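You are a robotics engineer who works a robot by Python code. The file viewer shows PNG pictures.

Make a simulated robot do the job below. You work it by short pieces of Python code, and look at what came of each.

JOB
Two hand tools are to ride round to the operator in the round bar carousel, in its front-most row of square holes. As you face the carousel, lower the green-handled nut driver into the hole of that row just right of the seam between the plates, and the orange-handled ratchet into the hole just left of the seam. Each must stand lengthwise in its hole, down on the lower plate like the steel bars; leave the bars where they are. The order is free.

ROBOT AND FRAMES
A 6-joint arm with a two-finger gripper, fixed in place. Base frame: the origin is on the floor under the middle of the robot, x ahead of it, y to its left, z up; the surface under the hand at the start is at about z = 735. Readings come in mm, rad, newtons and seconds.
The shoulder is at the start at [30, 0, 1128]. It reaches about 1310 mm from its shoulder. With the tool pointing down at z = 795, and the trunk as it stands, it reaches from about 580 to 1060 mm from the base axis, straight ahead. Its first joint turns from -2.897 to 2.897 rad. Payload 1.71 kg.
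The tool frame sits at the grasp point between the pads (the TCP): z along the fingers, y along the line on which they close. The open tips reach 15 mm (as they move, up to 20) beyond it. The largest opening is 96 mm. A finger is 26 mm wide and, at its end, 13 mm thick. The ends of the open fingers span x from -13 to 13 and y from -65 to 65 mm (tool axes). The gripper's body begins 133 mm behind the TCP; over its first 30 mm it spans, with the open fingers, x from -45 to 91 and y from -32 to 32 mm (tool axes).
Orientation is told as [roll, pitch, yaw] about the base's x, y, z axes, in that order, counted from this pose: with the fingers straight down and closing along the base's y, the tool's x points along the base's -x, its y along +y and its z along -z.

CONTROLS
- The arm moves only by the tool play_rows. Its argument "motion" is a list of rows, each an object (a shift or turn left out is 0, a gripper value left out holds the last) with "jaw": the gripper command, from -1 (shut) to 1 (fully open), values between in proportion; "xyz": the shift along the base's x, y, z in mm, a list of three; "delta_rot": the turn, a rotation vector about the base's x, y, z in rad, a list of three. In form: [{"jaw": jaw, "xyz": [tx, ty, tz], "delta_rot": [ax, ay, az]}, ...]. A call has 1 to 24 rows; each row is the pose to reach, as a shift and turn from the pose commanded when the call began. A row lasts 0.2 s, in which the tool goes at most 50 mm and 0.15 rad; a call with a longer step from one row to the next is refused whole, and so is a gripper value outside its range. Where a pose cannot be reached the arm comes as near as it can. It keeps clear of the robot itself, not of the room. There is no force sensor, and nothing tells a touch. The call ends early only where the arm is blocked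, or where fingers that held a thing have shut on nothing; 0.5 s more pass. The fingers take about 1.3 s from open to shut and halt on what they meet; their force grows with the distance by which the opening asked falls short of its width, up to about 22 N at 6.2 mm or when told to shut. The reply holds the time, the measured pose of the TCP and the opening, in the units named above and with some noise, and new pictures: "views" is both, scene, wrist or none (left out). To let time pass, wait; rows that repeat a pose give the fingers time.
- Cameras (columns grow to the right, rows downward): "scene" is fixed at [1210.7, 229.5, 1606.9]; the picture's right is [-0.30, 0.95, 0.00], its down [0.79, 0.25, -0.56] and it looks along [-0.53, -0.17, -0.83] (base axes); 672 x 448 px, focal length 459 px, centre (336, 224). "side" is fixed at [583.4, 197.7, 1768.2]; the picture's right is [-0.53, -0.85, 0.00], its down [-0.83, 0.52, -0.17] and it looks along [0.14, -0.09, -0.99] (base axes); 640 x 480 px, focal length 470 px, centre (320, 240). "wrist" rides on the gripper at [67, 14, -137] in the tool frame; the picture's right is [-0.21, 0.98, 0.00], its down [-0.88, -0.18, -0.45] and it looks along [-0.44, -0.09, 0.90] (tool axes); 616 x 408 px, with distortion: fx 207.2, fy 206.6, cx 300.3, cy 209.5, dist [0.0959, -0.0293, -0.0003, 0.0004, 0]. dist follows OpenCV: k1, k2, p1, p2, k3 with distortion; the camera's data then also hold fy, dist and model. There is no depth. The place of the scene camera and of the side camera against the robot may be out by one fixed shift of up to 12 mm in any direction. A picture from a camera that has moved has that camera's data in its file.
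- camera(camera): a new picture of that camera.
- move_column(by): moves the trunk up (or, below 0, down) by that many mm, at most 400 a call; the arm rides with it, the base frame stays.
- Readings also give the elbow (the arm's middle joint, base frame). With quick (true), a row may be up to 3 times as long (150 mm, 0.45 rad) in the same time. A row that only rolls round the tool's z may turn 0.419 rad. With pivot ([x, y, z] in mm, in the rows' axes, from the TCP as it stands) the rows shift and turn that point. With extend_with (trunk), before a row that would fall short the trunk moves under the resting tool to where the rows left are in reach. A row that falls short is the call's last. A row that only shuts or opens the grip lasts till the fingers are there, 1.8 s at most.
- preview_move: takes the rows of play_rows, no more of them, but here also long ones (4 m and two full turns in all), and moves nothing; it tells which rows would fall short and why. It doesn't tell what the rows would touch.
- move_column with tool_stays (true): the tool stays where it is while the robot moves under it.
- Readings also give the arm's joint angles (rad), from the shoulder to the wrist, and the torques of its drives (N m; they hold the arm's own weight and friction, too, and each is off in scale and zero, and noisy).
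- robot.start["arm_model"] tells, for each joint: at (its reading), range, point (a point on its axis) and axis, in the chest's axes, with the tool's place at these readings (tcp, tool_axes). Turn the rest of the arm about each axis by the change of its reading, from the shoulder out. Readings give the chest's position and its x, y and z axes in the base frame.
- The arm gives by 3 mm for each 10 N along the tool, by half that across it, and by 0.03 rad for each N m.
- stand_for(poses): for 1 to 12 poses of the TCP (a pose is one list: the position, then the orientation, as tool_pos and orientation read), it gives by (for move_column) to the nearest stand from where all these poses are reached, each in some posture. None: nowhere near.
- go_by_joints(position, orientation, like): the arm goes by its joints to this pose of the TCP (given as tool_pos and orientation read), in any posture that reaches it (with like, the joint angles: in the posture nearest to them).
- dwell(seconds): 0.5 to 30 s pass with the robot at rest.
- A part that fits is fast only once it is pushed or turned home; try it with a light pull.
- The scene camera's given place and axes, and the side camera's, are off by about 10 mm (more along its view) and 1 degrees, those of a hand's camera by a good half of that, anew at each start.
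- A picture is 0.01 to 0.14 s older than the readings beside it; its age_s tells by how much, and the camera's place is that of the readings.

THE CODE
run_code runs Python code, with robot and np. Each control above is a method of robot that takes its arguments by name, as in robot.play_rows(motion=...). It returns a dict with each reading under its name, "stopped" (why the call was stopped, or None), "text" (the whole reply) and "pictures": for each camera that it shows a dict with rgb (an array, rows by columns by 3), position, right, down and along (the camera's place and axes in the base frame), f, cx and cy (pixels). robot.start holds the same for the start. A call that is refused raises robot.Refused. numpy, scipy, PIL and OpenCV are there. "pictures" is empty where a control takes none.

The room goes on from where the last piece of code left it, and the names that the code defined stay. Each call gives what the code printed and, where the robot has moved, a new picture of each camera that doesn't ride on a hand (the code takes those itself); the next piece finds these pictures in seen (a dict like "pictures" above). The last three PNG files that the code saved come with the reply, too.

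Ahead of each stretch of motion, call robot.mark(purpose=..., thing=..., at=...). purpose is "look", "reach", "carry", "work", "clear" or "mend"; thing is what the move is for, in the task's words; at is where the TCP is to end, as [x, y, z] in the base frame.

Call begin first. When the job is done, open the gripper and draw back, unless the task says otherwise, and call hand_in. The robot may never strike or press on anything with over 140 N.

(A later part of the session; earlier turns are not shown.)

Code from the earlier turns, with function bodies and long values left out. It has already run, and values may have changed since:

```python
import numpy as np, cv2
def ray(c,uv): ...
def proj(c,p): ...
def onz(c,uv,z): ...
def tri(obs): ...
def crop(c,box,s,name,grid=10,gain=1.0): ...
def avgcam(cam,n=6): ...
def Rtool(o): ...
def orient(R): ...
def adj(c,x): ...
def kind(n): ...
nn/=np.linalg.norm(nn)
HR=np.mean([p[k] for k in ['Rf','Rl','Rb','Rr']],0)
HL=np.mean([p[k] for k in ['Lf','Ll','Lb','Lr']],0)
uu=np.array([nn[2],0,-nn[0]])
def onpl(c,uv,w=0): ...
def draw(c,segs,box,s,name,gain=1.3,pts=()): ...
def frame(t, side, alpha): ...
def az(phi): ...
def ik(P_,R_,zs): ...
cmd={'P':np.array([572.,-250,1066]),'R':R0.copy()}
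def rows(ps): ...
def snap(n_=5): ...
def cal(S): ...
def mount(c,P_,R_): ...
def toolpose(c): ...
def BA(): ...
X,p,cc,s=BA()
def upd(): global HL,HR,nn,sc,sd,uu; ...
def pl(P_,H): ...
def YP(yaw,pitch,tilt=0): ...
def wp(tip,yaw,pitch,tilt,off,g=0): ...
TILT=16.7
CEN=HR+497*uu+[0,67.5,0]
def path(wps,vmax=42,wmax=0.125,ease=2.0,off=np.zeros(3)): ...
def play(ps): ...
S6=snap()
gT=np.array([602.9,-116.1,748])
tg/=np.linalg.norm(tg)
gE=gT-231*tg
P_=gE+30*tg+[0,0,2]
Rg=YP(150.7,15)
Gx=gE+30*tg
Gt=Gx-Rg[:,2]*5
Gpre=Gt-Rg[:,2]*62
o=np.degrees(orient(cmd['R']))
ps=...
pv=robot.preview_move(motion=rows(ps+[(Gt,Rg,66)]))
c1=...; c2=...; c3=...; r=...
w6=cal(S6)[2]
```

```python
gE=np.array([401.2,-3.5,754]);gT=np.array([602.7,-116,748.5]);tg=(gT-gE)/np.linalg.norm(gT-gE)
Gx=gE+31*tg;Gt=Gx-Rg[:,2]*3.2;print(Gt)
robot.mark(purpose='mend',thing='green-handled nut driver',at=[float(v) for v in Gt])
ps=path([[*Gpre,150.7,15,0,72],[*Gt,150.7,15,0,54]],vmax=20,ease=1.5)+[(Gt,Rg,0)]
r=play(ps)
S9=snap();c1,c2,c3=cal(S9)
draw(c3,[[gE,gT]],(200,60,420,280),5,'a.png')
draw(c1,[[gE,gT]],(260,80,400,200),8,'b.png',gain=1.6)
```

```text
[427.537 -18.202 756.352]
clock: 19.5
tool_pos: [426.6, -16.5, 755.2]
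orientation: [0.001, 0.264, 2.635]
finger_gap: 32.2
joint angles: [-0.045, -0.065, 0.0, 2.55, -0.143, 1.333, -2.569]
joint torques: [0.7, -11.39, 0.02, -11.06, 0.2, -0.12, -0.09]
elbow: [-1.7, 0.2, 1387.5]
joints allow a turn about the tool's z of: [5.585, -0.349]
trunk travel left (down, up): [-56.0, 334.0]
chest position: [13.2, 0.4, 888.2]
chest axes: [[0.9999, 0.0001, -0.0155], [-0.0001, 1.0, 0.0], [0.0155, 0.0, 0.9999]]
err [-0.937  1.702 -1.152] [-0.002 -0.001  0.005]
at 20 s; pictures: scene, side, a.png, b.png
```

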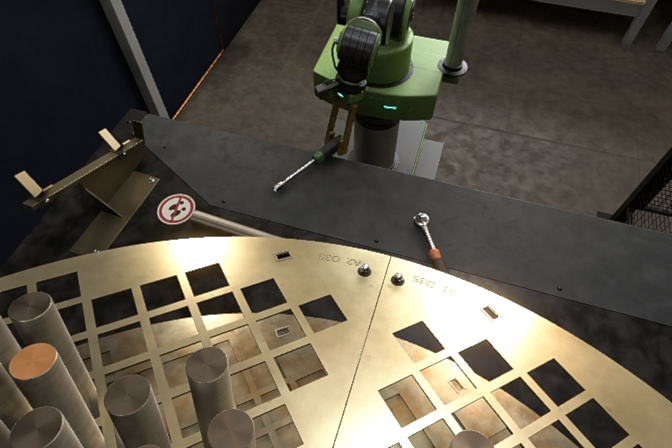

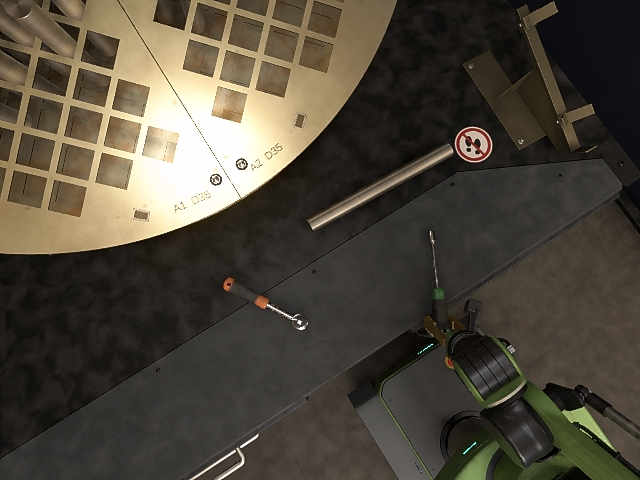

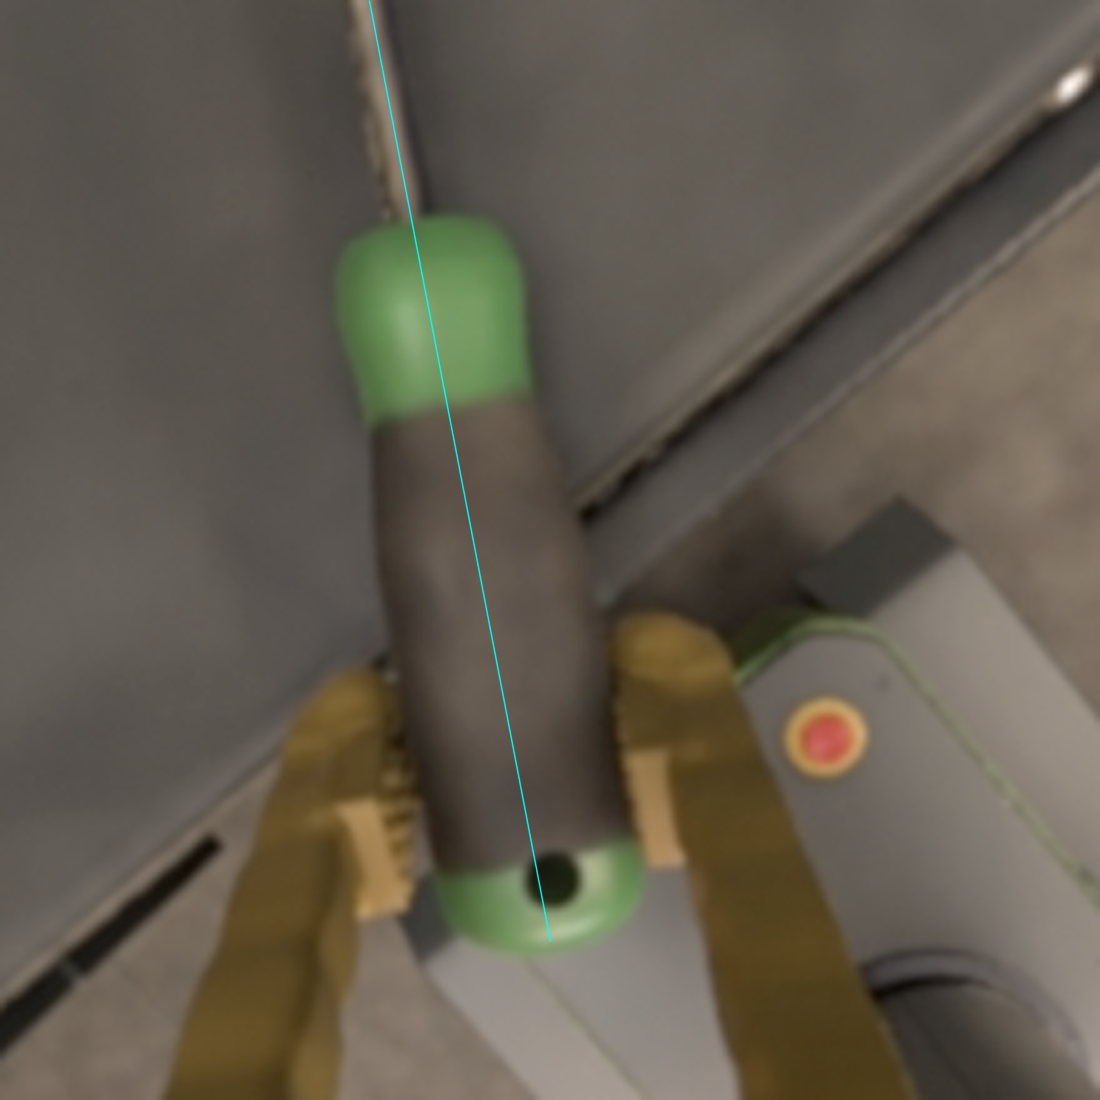

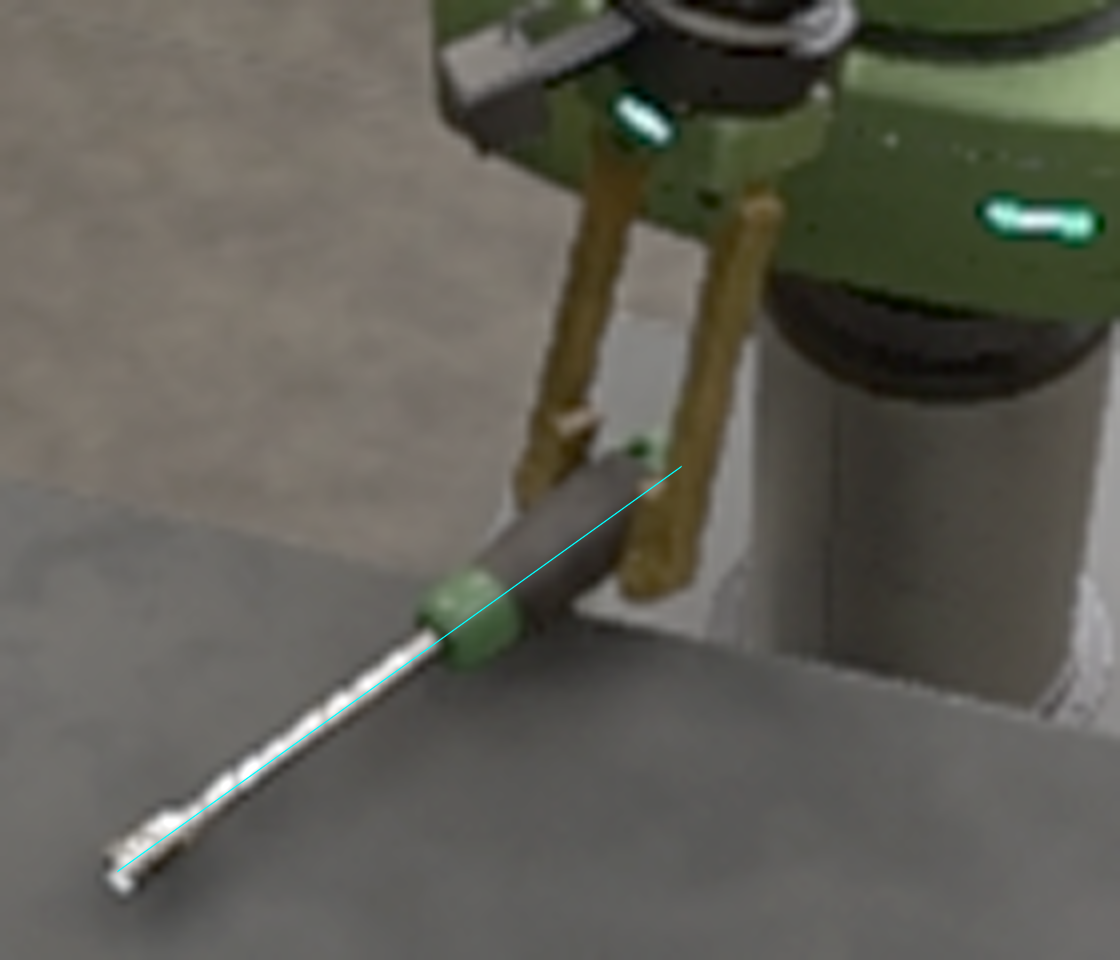

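```python
P3,R3=toolpose(S9['wrist'])
gEt,gTt=R3.T@(gE-P3),R3.T@(gT-P3);print(gEt,gTt,np.degrees(np.arctan2(*(gTt-gEt)[[2,0]])))
robot.mark(purpose='carry',thing='green-handled nut driver',at=[float(v) for v in HR+19*nn])
ps=path([[*Gt,150.7,15,0,0],[437,-16,778,149,15,0,0],[535,15,798,132,14,0,0]],vmax=28,wmax=0.1,ease=2)
r=play(ps)
S10=snap();c1,c2,c3=cal(S10);P_,R_=toolpose(S10['wrist']);sg=[[P_+R_@gEt,P_+R_@gTt]]
draw(c3,sg,(200,0,420,280),4,'a.png')
draw(c1,sg,(240,70,420,230),6,'b.png',gain=1.6)
```

```text
[-29.77   -0.092  -5.558] [191.737   0.072  59.429] 16.35100313537386
clock: 21.4
tool_pos: [533.7, 15.0, 796.6]
orientation: [-0.001, 0.243, 2.307]
finger_gap: 32.2
joint angles: [-0.133, 0.073, 0.0, 2.393, -0.202, 1.417, -2.157]
joint torques: [1.82, -18.04, 0.04, -13.24, -0.49, -0.13, -0.07]
elbow: [69.3, 3.4, 1386.3]
joints allow a turn about the tool's z of: [5.061, -0.698]
trunk travel left (down, up): [-56.0, 334.0]
chest position: [13.3, 0.4, 888.2]
chest axes: [[0.9999, 0.0001, -0.0157], [-0.0001, 1.0, -0.0001], [0.0157, 0.0001, 0.9999]]
err [-1.3  0.  -1.4] [0.002 0.    0.003]
at 21 s; pictures: scene, side, a.png, b.png
```

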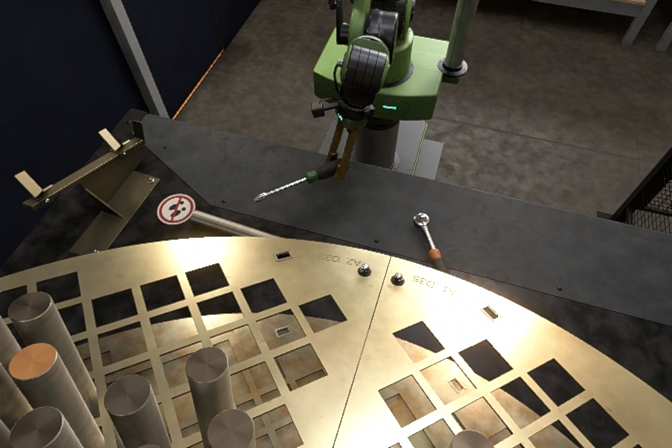

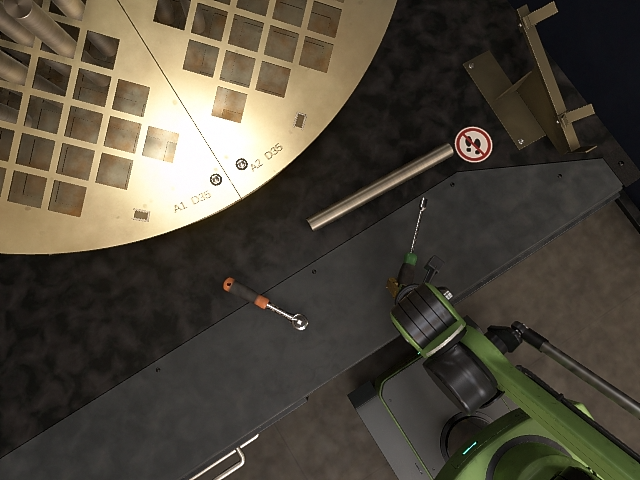

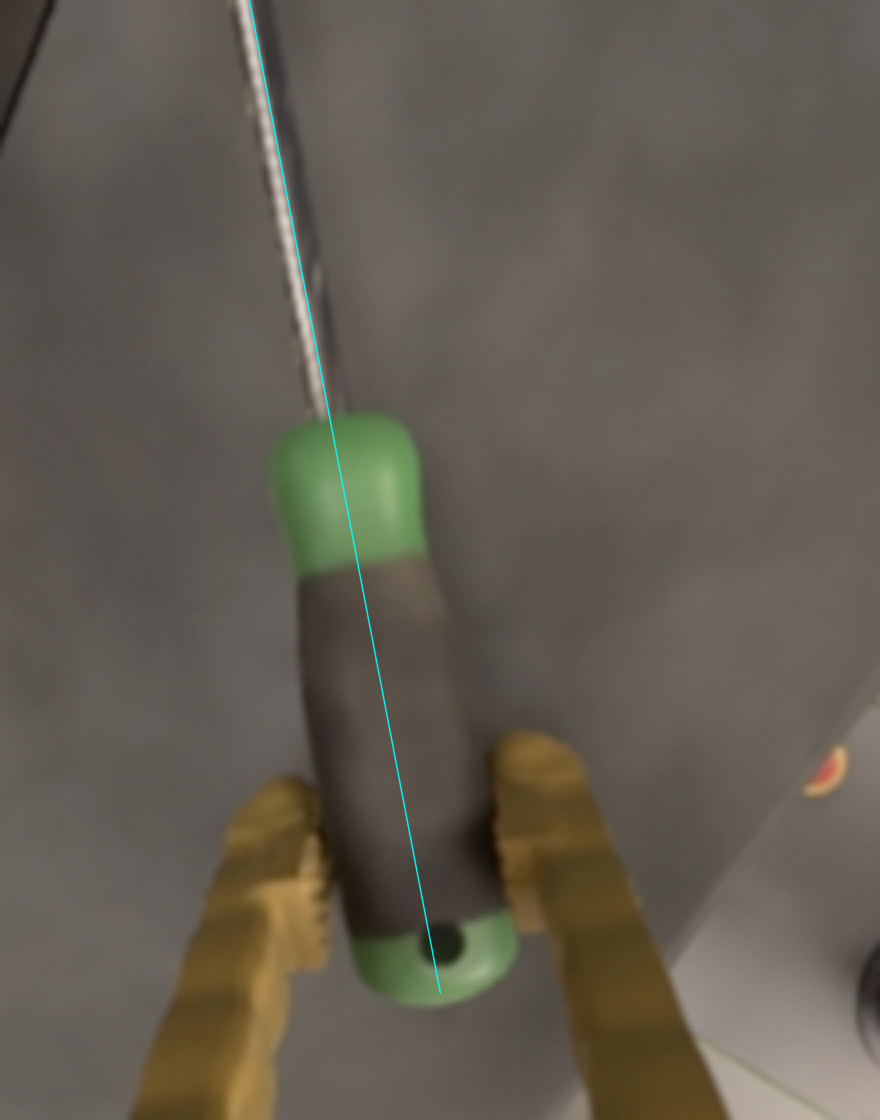

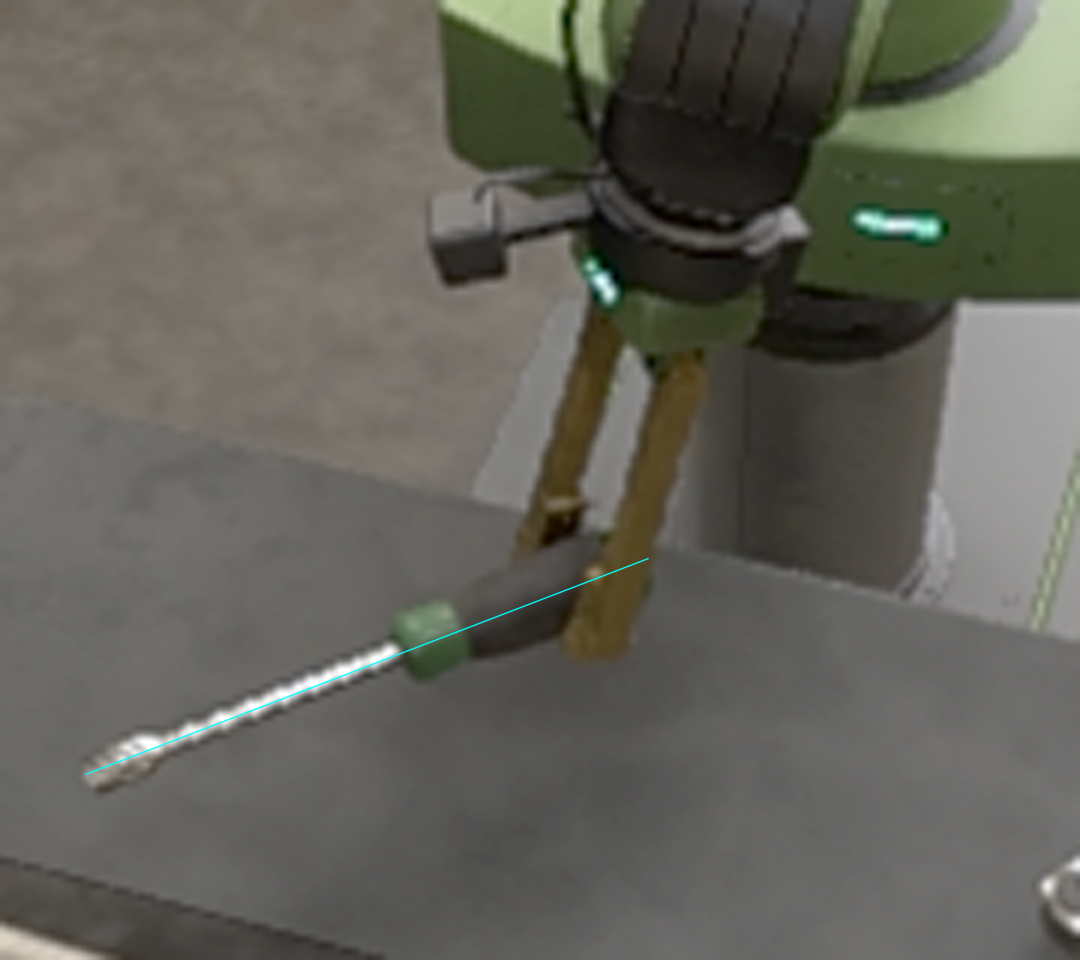

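```python
print(tri([(c1,(254,198.7)),(c2,(424.5,197.5))]),P_+R_@gTt)
al=np.degrees(np.arctan2(*(gTt-gEt)[[2,0]]))
PHI=18
tipgoal=HR+25*nn-5*az(PHI)
Rf=YP(PHI,al-90,TILT);Pf=tipgoal-Rf@gTt;print(Pf)
W=[[*cmd['P'],132,14,0,0],[610,40,930,98,-20,0,0],[700,75,1110,55,-55,5,0],[800,108,1215,28,-70,13,0],[*Pf,PHI,al-90,TILT,0]]
ps=path(W,vmax=40,wmax=0.125)
for P_,R_,g in ps:
    t_=P_+R_@gTt;q=pl(t_,CEN);print(P_.round(),t_.round(),'rimdist',round(np.hypot(q[0],q[1])-645),'w',q[2],ik(P_,R_,888).round(2))
print(len(ps),robot.preview_move(motion=rows(ps[1::2]+[(Pf-200*nn,Rf,0)]))['text'])
```

```text
(array([ 667.8, -134. ,  783.4]), array([0.4, 0.4])) [ 668.791 -133.614  785.167]
[ 891.645  128.998 1215.062]
[539.  16. 804.] [ 668. -136.  787.] rimdist 261 w -119.8 [-0.12  0.12  2.38 -0.18  1.45 -2.15]
[546.  18. 816.] [ 666. -140.  787.] rimdist 265 w -119.1 [-0.1   0.12  2.33 -0.13  1.49 -2.12]
[557.  22. 835.] [ 661. -143.  787.] rimdist 270 w -116.9 [-0.07  0.13  2.27 -0.06  1.54 -2.07]
[568.  25. 854.] [ 655. -143.  789.] rimdist 275 w -113.4 [-0.04  0.15  2.22  0.02  1.58 -2.01]
[579.  29. 873.] [ 649. -141.  793.] rimdist 279 w -108.5 [-0.01  0.16  2.17  0.11  1.61 -1.95]
[590.  33. 893.] [ 642. -135.  797.] rimdist 281 w -102.3 [ 0.03  0.16  2.12  0.19  1.63 -1.89]
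[601.  37. 914.] [ 636. -127.  803.] rimdist 282 w -94.9 [ 0.06  0.17  2.08  0.28  1.64 -1.83]
[613.  41. 935.] [ 631. -115.  810.] rimdist 281 w -86.3 [ 0.08  0.17  2.05  0.36  1.64 -1.76]
[623.  45. 957.] [ 627. -102.  820.] rimdist 277 w -76.6 [ 0.11  0.17  2.01  0.45  1.63 -1.69]
[634.  49. 979.] [626. -86. 830.] rimdist 270 w -66.0 [ 0.13  0.15  1.99  0.53  1.6  -1.63]
[ 644.   53. 1001.] [627. -68. 842.] rimdist 261 w -54.9 [ 0.15  0.14  1.96  0.62  1.55 -1.58]
[ 654.   57. 1024.] [631. -49. 855.] rimdist 248 w -43.4 [ 0.17  0.11  1.94  0.7   1.49 -1.53]
[ 664.   61. 1047.] [639. -29. 870.] rimdist 231 w -31.8 [ 0.18  0.09  1.93  0.77  1.42 -1.48]
[ 676.   66. 1070.] [651.  -9. 886.] rimdist 211 w -20.1 [ 0.18  0.06  1.91  0.84  1.34 -1.44]
[ 689.   71. 1093.] [667.  10. 903.] rimdist 186 w -8.3 [ 0.18  0.04  1.9   0.91  1.25 -1.41]
[ 704.   76. 1116.] [687.  30. 921.] rimdist 158 w 3.7 [ 0.17  0.01  1.89  0.97  1.14 -1.38]
[ 720.   82. 1142.] [711.  48. 944.] rimdist 125 w 18.7 [ 0.15 -0.01  1.87  1.03  1.01 -1.35]
[ 737.   88. 1169.] [739.  65. 970.] rimdist 89 w 34.7 [ 0.12 -0.02  1.85  1.08  0.88 -1.35]
[ 757.   95. 1193.] [772.  80. 994.] rimdist 48 w 48.4 [ 0.08 -0.03  1.84  1.14  0.74 -1.35]
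[ 781.  103. 1211.] [ 809.   95. 1012.] rimdist 5 w 55.4 [ 0.04 -0.01  1.85  1.21  0.59 -1.37]
[ 814.  112. 1215.] [ 856.  109. 1019.] rimdist -43 w 48.1 [-0.01  0.04  1.89  1.29  0.43 -1.42]
[ 853.  121. 1215.] [ 905.  120. 1021.] rimdist -92 w 36.3 [-0.06  0.11  1.92  1.39  0.31 -1.49]
[ 879.  126. 1215.] [ 937.  127. 1023.] rimdist -123 w 28.8 [-0.08  0.16  1.93  1.48  0.24 -1.57]
[ 892.  129. 1215.] [ 952.  130. 1024.] rimdist -138 w 25.1 [-0.09  0.18  1.93  1.54  0.21 -1.63]
24 every row is in reach
at 21 s; pictures: scene, side
```

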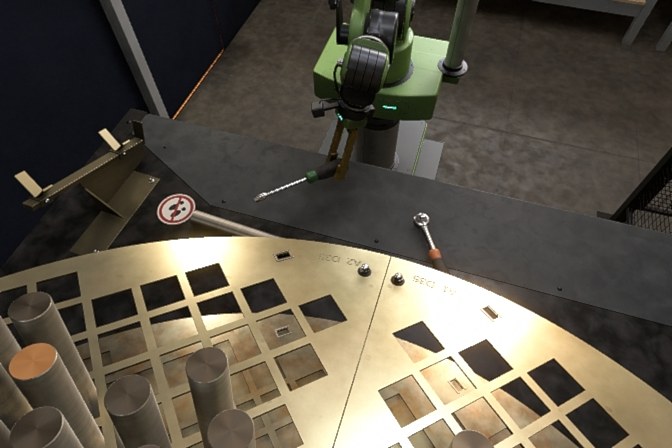

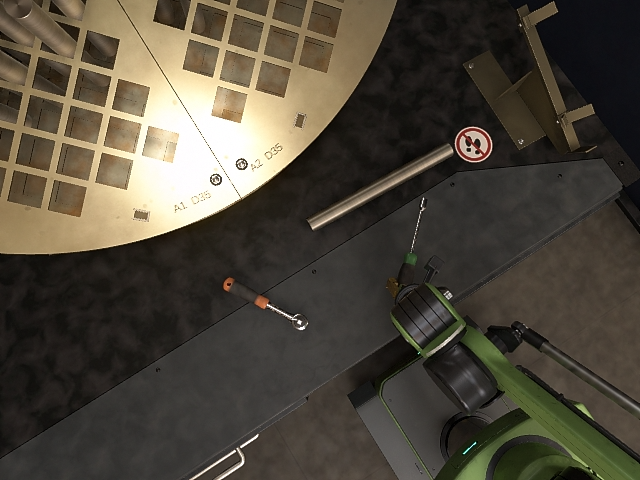

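```python
r=play(ps)
S11=snap();c1,c2,c3=cal(S11);P_,R_=toolpose(S11['wrist']);sg=[[P_+R_@gEt,P_+R_@gTt]]
hs=[[p[k+j] for j in 'flbrf'] for k in 'RL']
draw(c3,sg+hs,(0,0,616,408),2.2,'a.png')
draw(c1,sg+hs,(210,40,400,350),4,'b.png',gain=1.3)
draw(c2,sg+hs,(170,40,440,240),5,'c.png',gain=1.3)
```

```text
clock: 26.6
tool_pos: [890.4, 129.1, 1214.7]
orientation: [-1.495, -1.476, 1.793]
finger_gap: 32.2
joint angles: [-0.091, 0.141, 0.0, 1.916, 1.607, 0.209, -1.705]
joint torques: [0.83, -25.6, -0.19, -18.63, 0.64, 0.15, -0.09]
elbow: [98.2, 6.4, 1382.0]
joints allow a turn about the tool's z of: [4.538, -1.396]
trunk travel left (down, up): [-56.0, 334.0]
chest position: [13.2, 0.4, 888.2]
chest axes: [[0.9999, 0.0001, -0.0156], [-0.0001, 1.0, 0.0], [0.0156, 0.0, 0.9999]]
err [-1.245  0.102 -0.362] [-0.005 -0.002 -0.003]
at 27 s; pictures: scene, side, a.png, b.png, c.png
```

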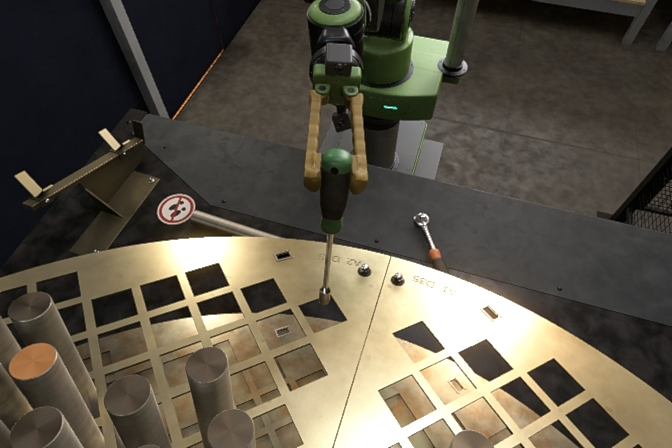

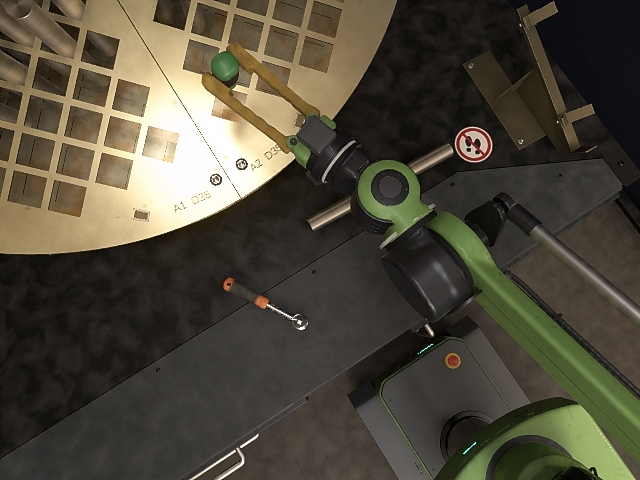

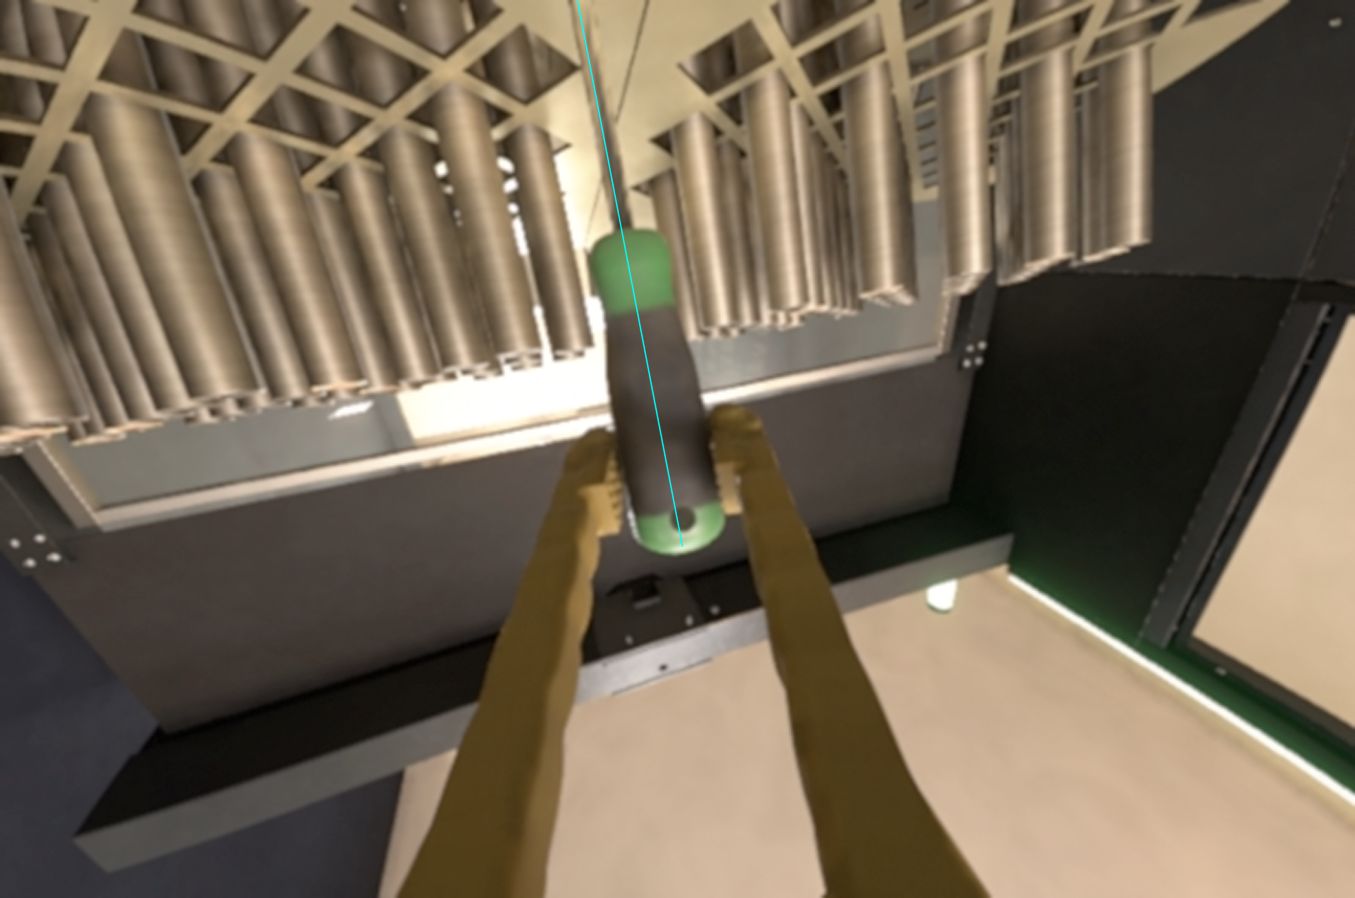

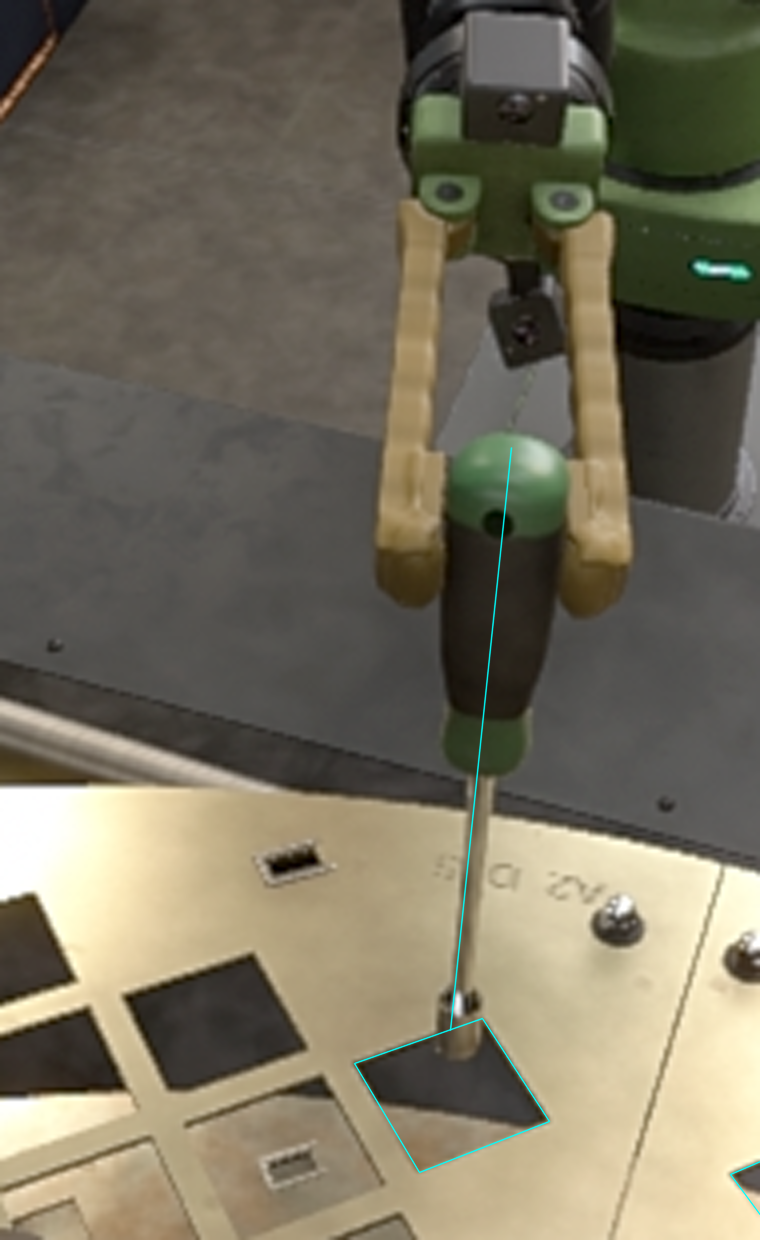

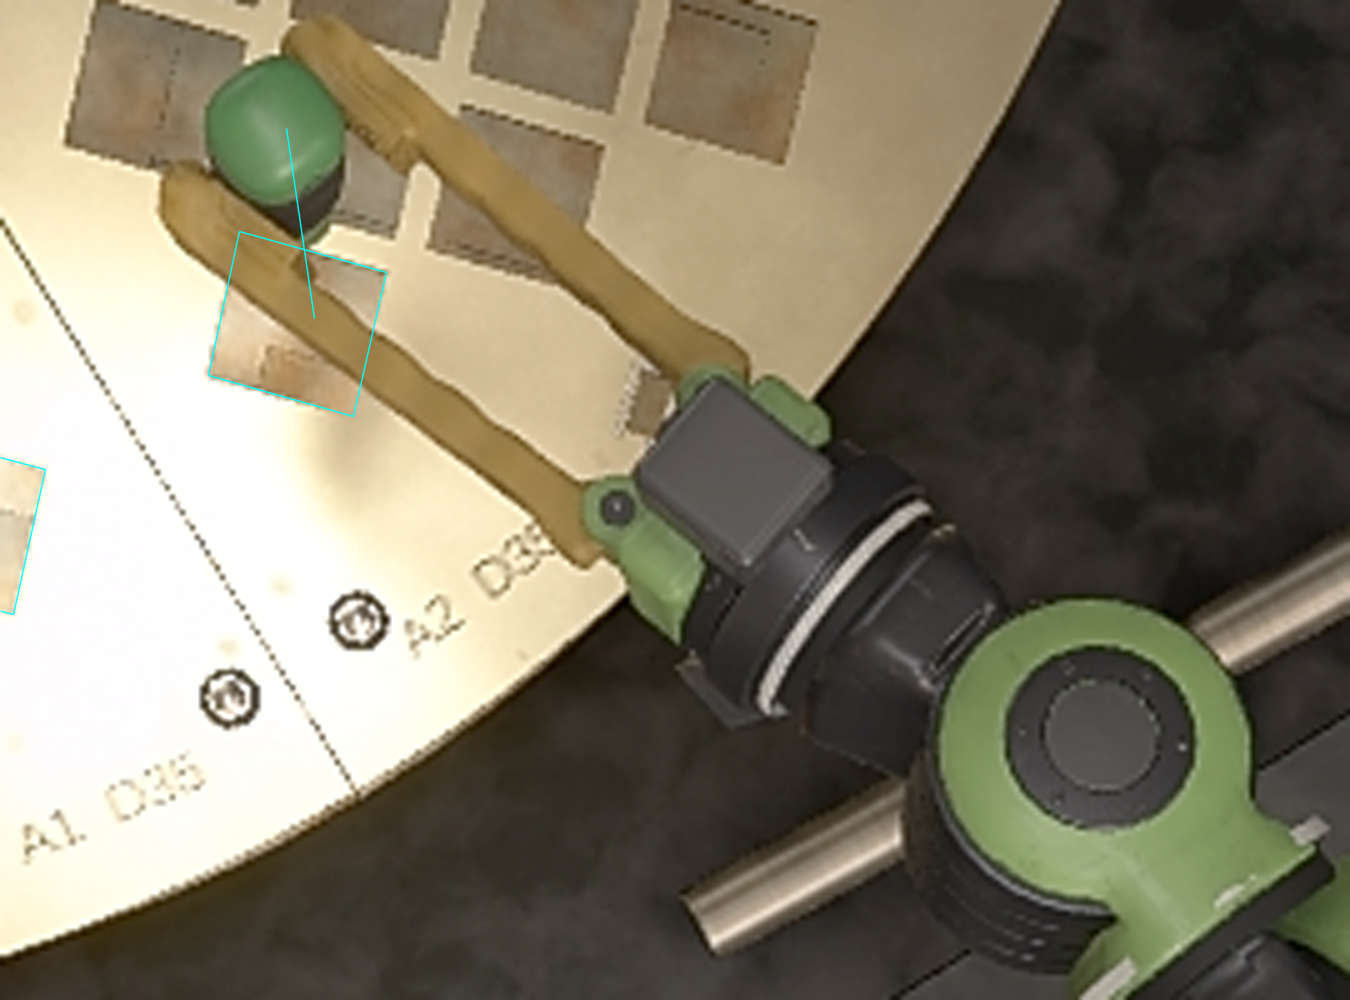

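```python
print('pred end',pl(P_+R_@gEt,HR),'tip',pl(P_+R_@gTt,HR))
t_=tri([(c1,(336.7,158.5)),(c2,(224.5,65.5))]);print('cap',pl(t_[0],HR),t_[1])
for w in (20,25): print('tip',pl(onpl(c1,(324,301.3),w),HR))
print('lens',proj(c1,c3['position']),'seen 340.5,122.2')
# hole lattice overlay
pit=88.5/2;hd=35.6
hs2=[]
vv_=np.cross(nn,uu)
for H,sg_ in ((HR,-1),(HL,1)):
    for i in range(0,7):
        for j in range(0,7):
            if (i+j)%2==0:
                c0=H+i*pit*uu+sg_*j*pit*vv_;hs2.append([c0+hd*d for d in (uu,vv_,-uu,-vv_,uu)])
draw(c3,hs2,(100,0,450,110),4,'a.png')
draw(c2,hs2,(0,0,350,230),4,'b.png')
crop(S11['scene'],(300,270,350,335),14,'c.png',grid=5)
```

```text
pred end [ -5.6  -2.5 255.4] tip [-5.6 -3.9 24.6]
cap [ -2.9  -1.2 248.5] [0.5 0.5]
tip [-3.2  0.1 20. ]
tip [ 0.9  1.1 25. ]
lens [340.248 129.062] seen 340.5,122.2
at 27 s; pictures: a.png, b.png, c.png
```

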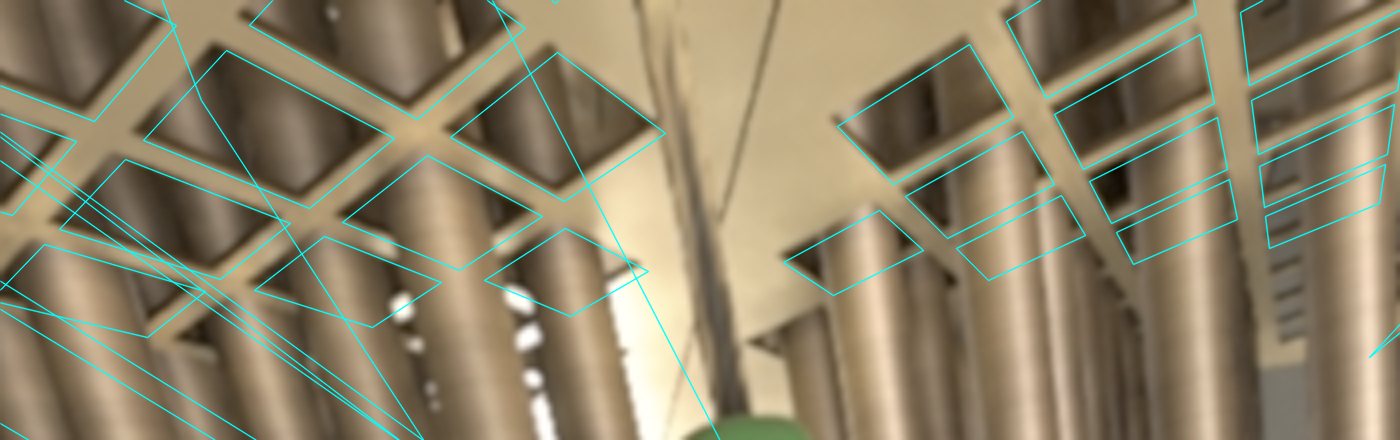

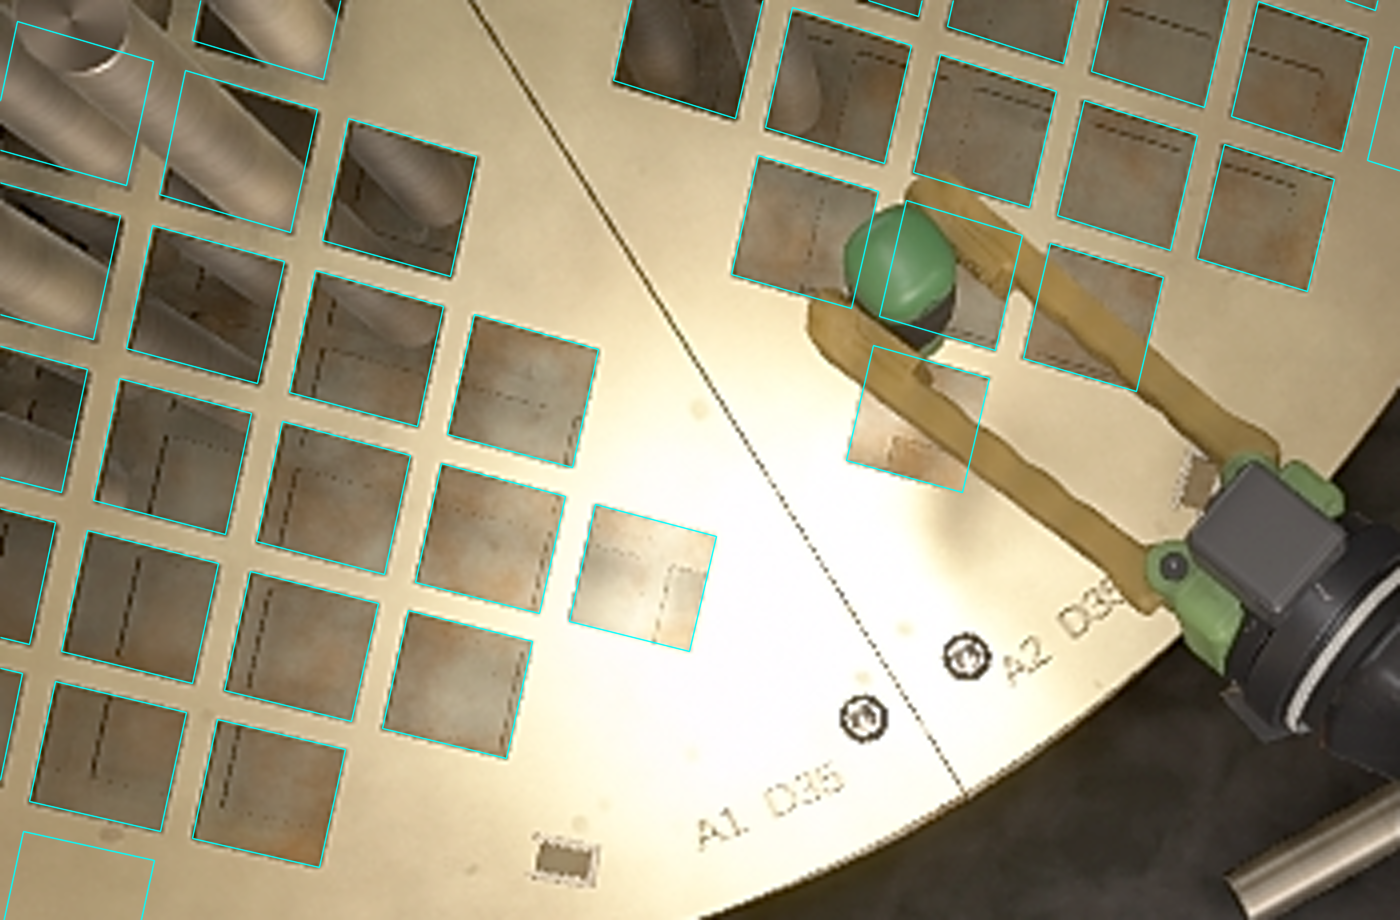

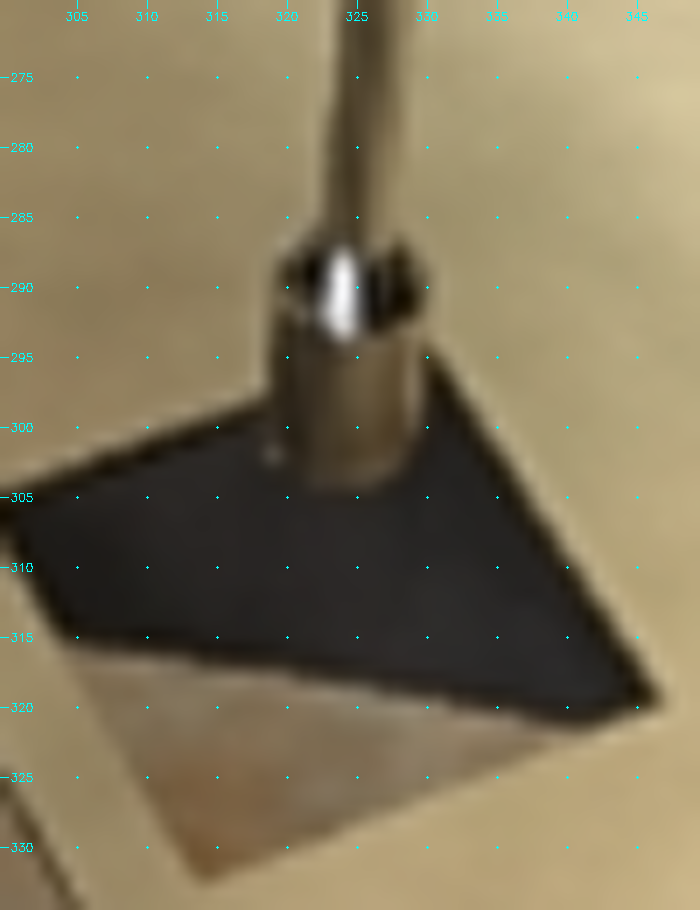

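```python
print(pl(Pf,HR))
def at_h(P_,H,h): return P_+(h-(P_-H)@nn)*nn
Pm=at_h(Pf,HR,68)-1.0*uu+0.3*vv_
ps=path([[*Pf,PHI,al-90,TILT,0],[*Pm,PHI,al-90,TILT,0]],vmax=28,ease=2)
r=play(ps)
S12=snap();c1,c2,c3=cal(S12);P_,R_=toolpose(S12['wrist']);sg=[[P_+R_@gEt,P_+R_@gTt]]
draw(c3,sg+hs,(100,0,500,300),3.3,'a.png')
draw(c1,sg+hs,(260,150,400,350),6,'b.png',gain=1.3)
draw(c2,sg+hs,(190,60,360,200),7,'c.png',gain=1.3)
print(pl(P_,HR))
```

```text
[ -7.5  -2.3 225.7]
clock: 28.6
tool_pos: [935.5, 130.3, 1063.4]
orientation: [-1.41, -1.483, 1.712]
finger_gap: 32.2
joint angles: [-0.086, 0.372, 0.0, 2.213, 1.578, 0.215, -1.667]
joint torques: [0.77, -32.38, -0.24, -16.66, 0.73, -0.04, -0.05]
elbow: [211.5, 15.3, 1355.2]
joints allow a turn about the tool's z of: [4.538, -1.396]
trunk travel left (down, up): [-56.0, 334.0]
chest position: [13.4, 0.4, 888.3]
chest axes: [[0.9999, 0.0001, -0.0158], [-0.0001, 1.0, 0.0], [0.0158, 0.0, 0.9999]]
err [-0.613  0.806 -0.34 ] [0.    0.007 0.   ]
[-9.9 -1.9 67. ]
at 29 s; pictures: scene, side, a.png, b.png, c.png
```

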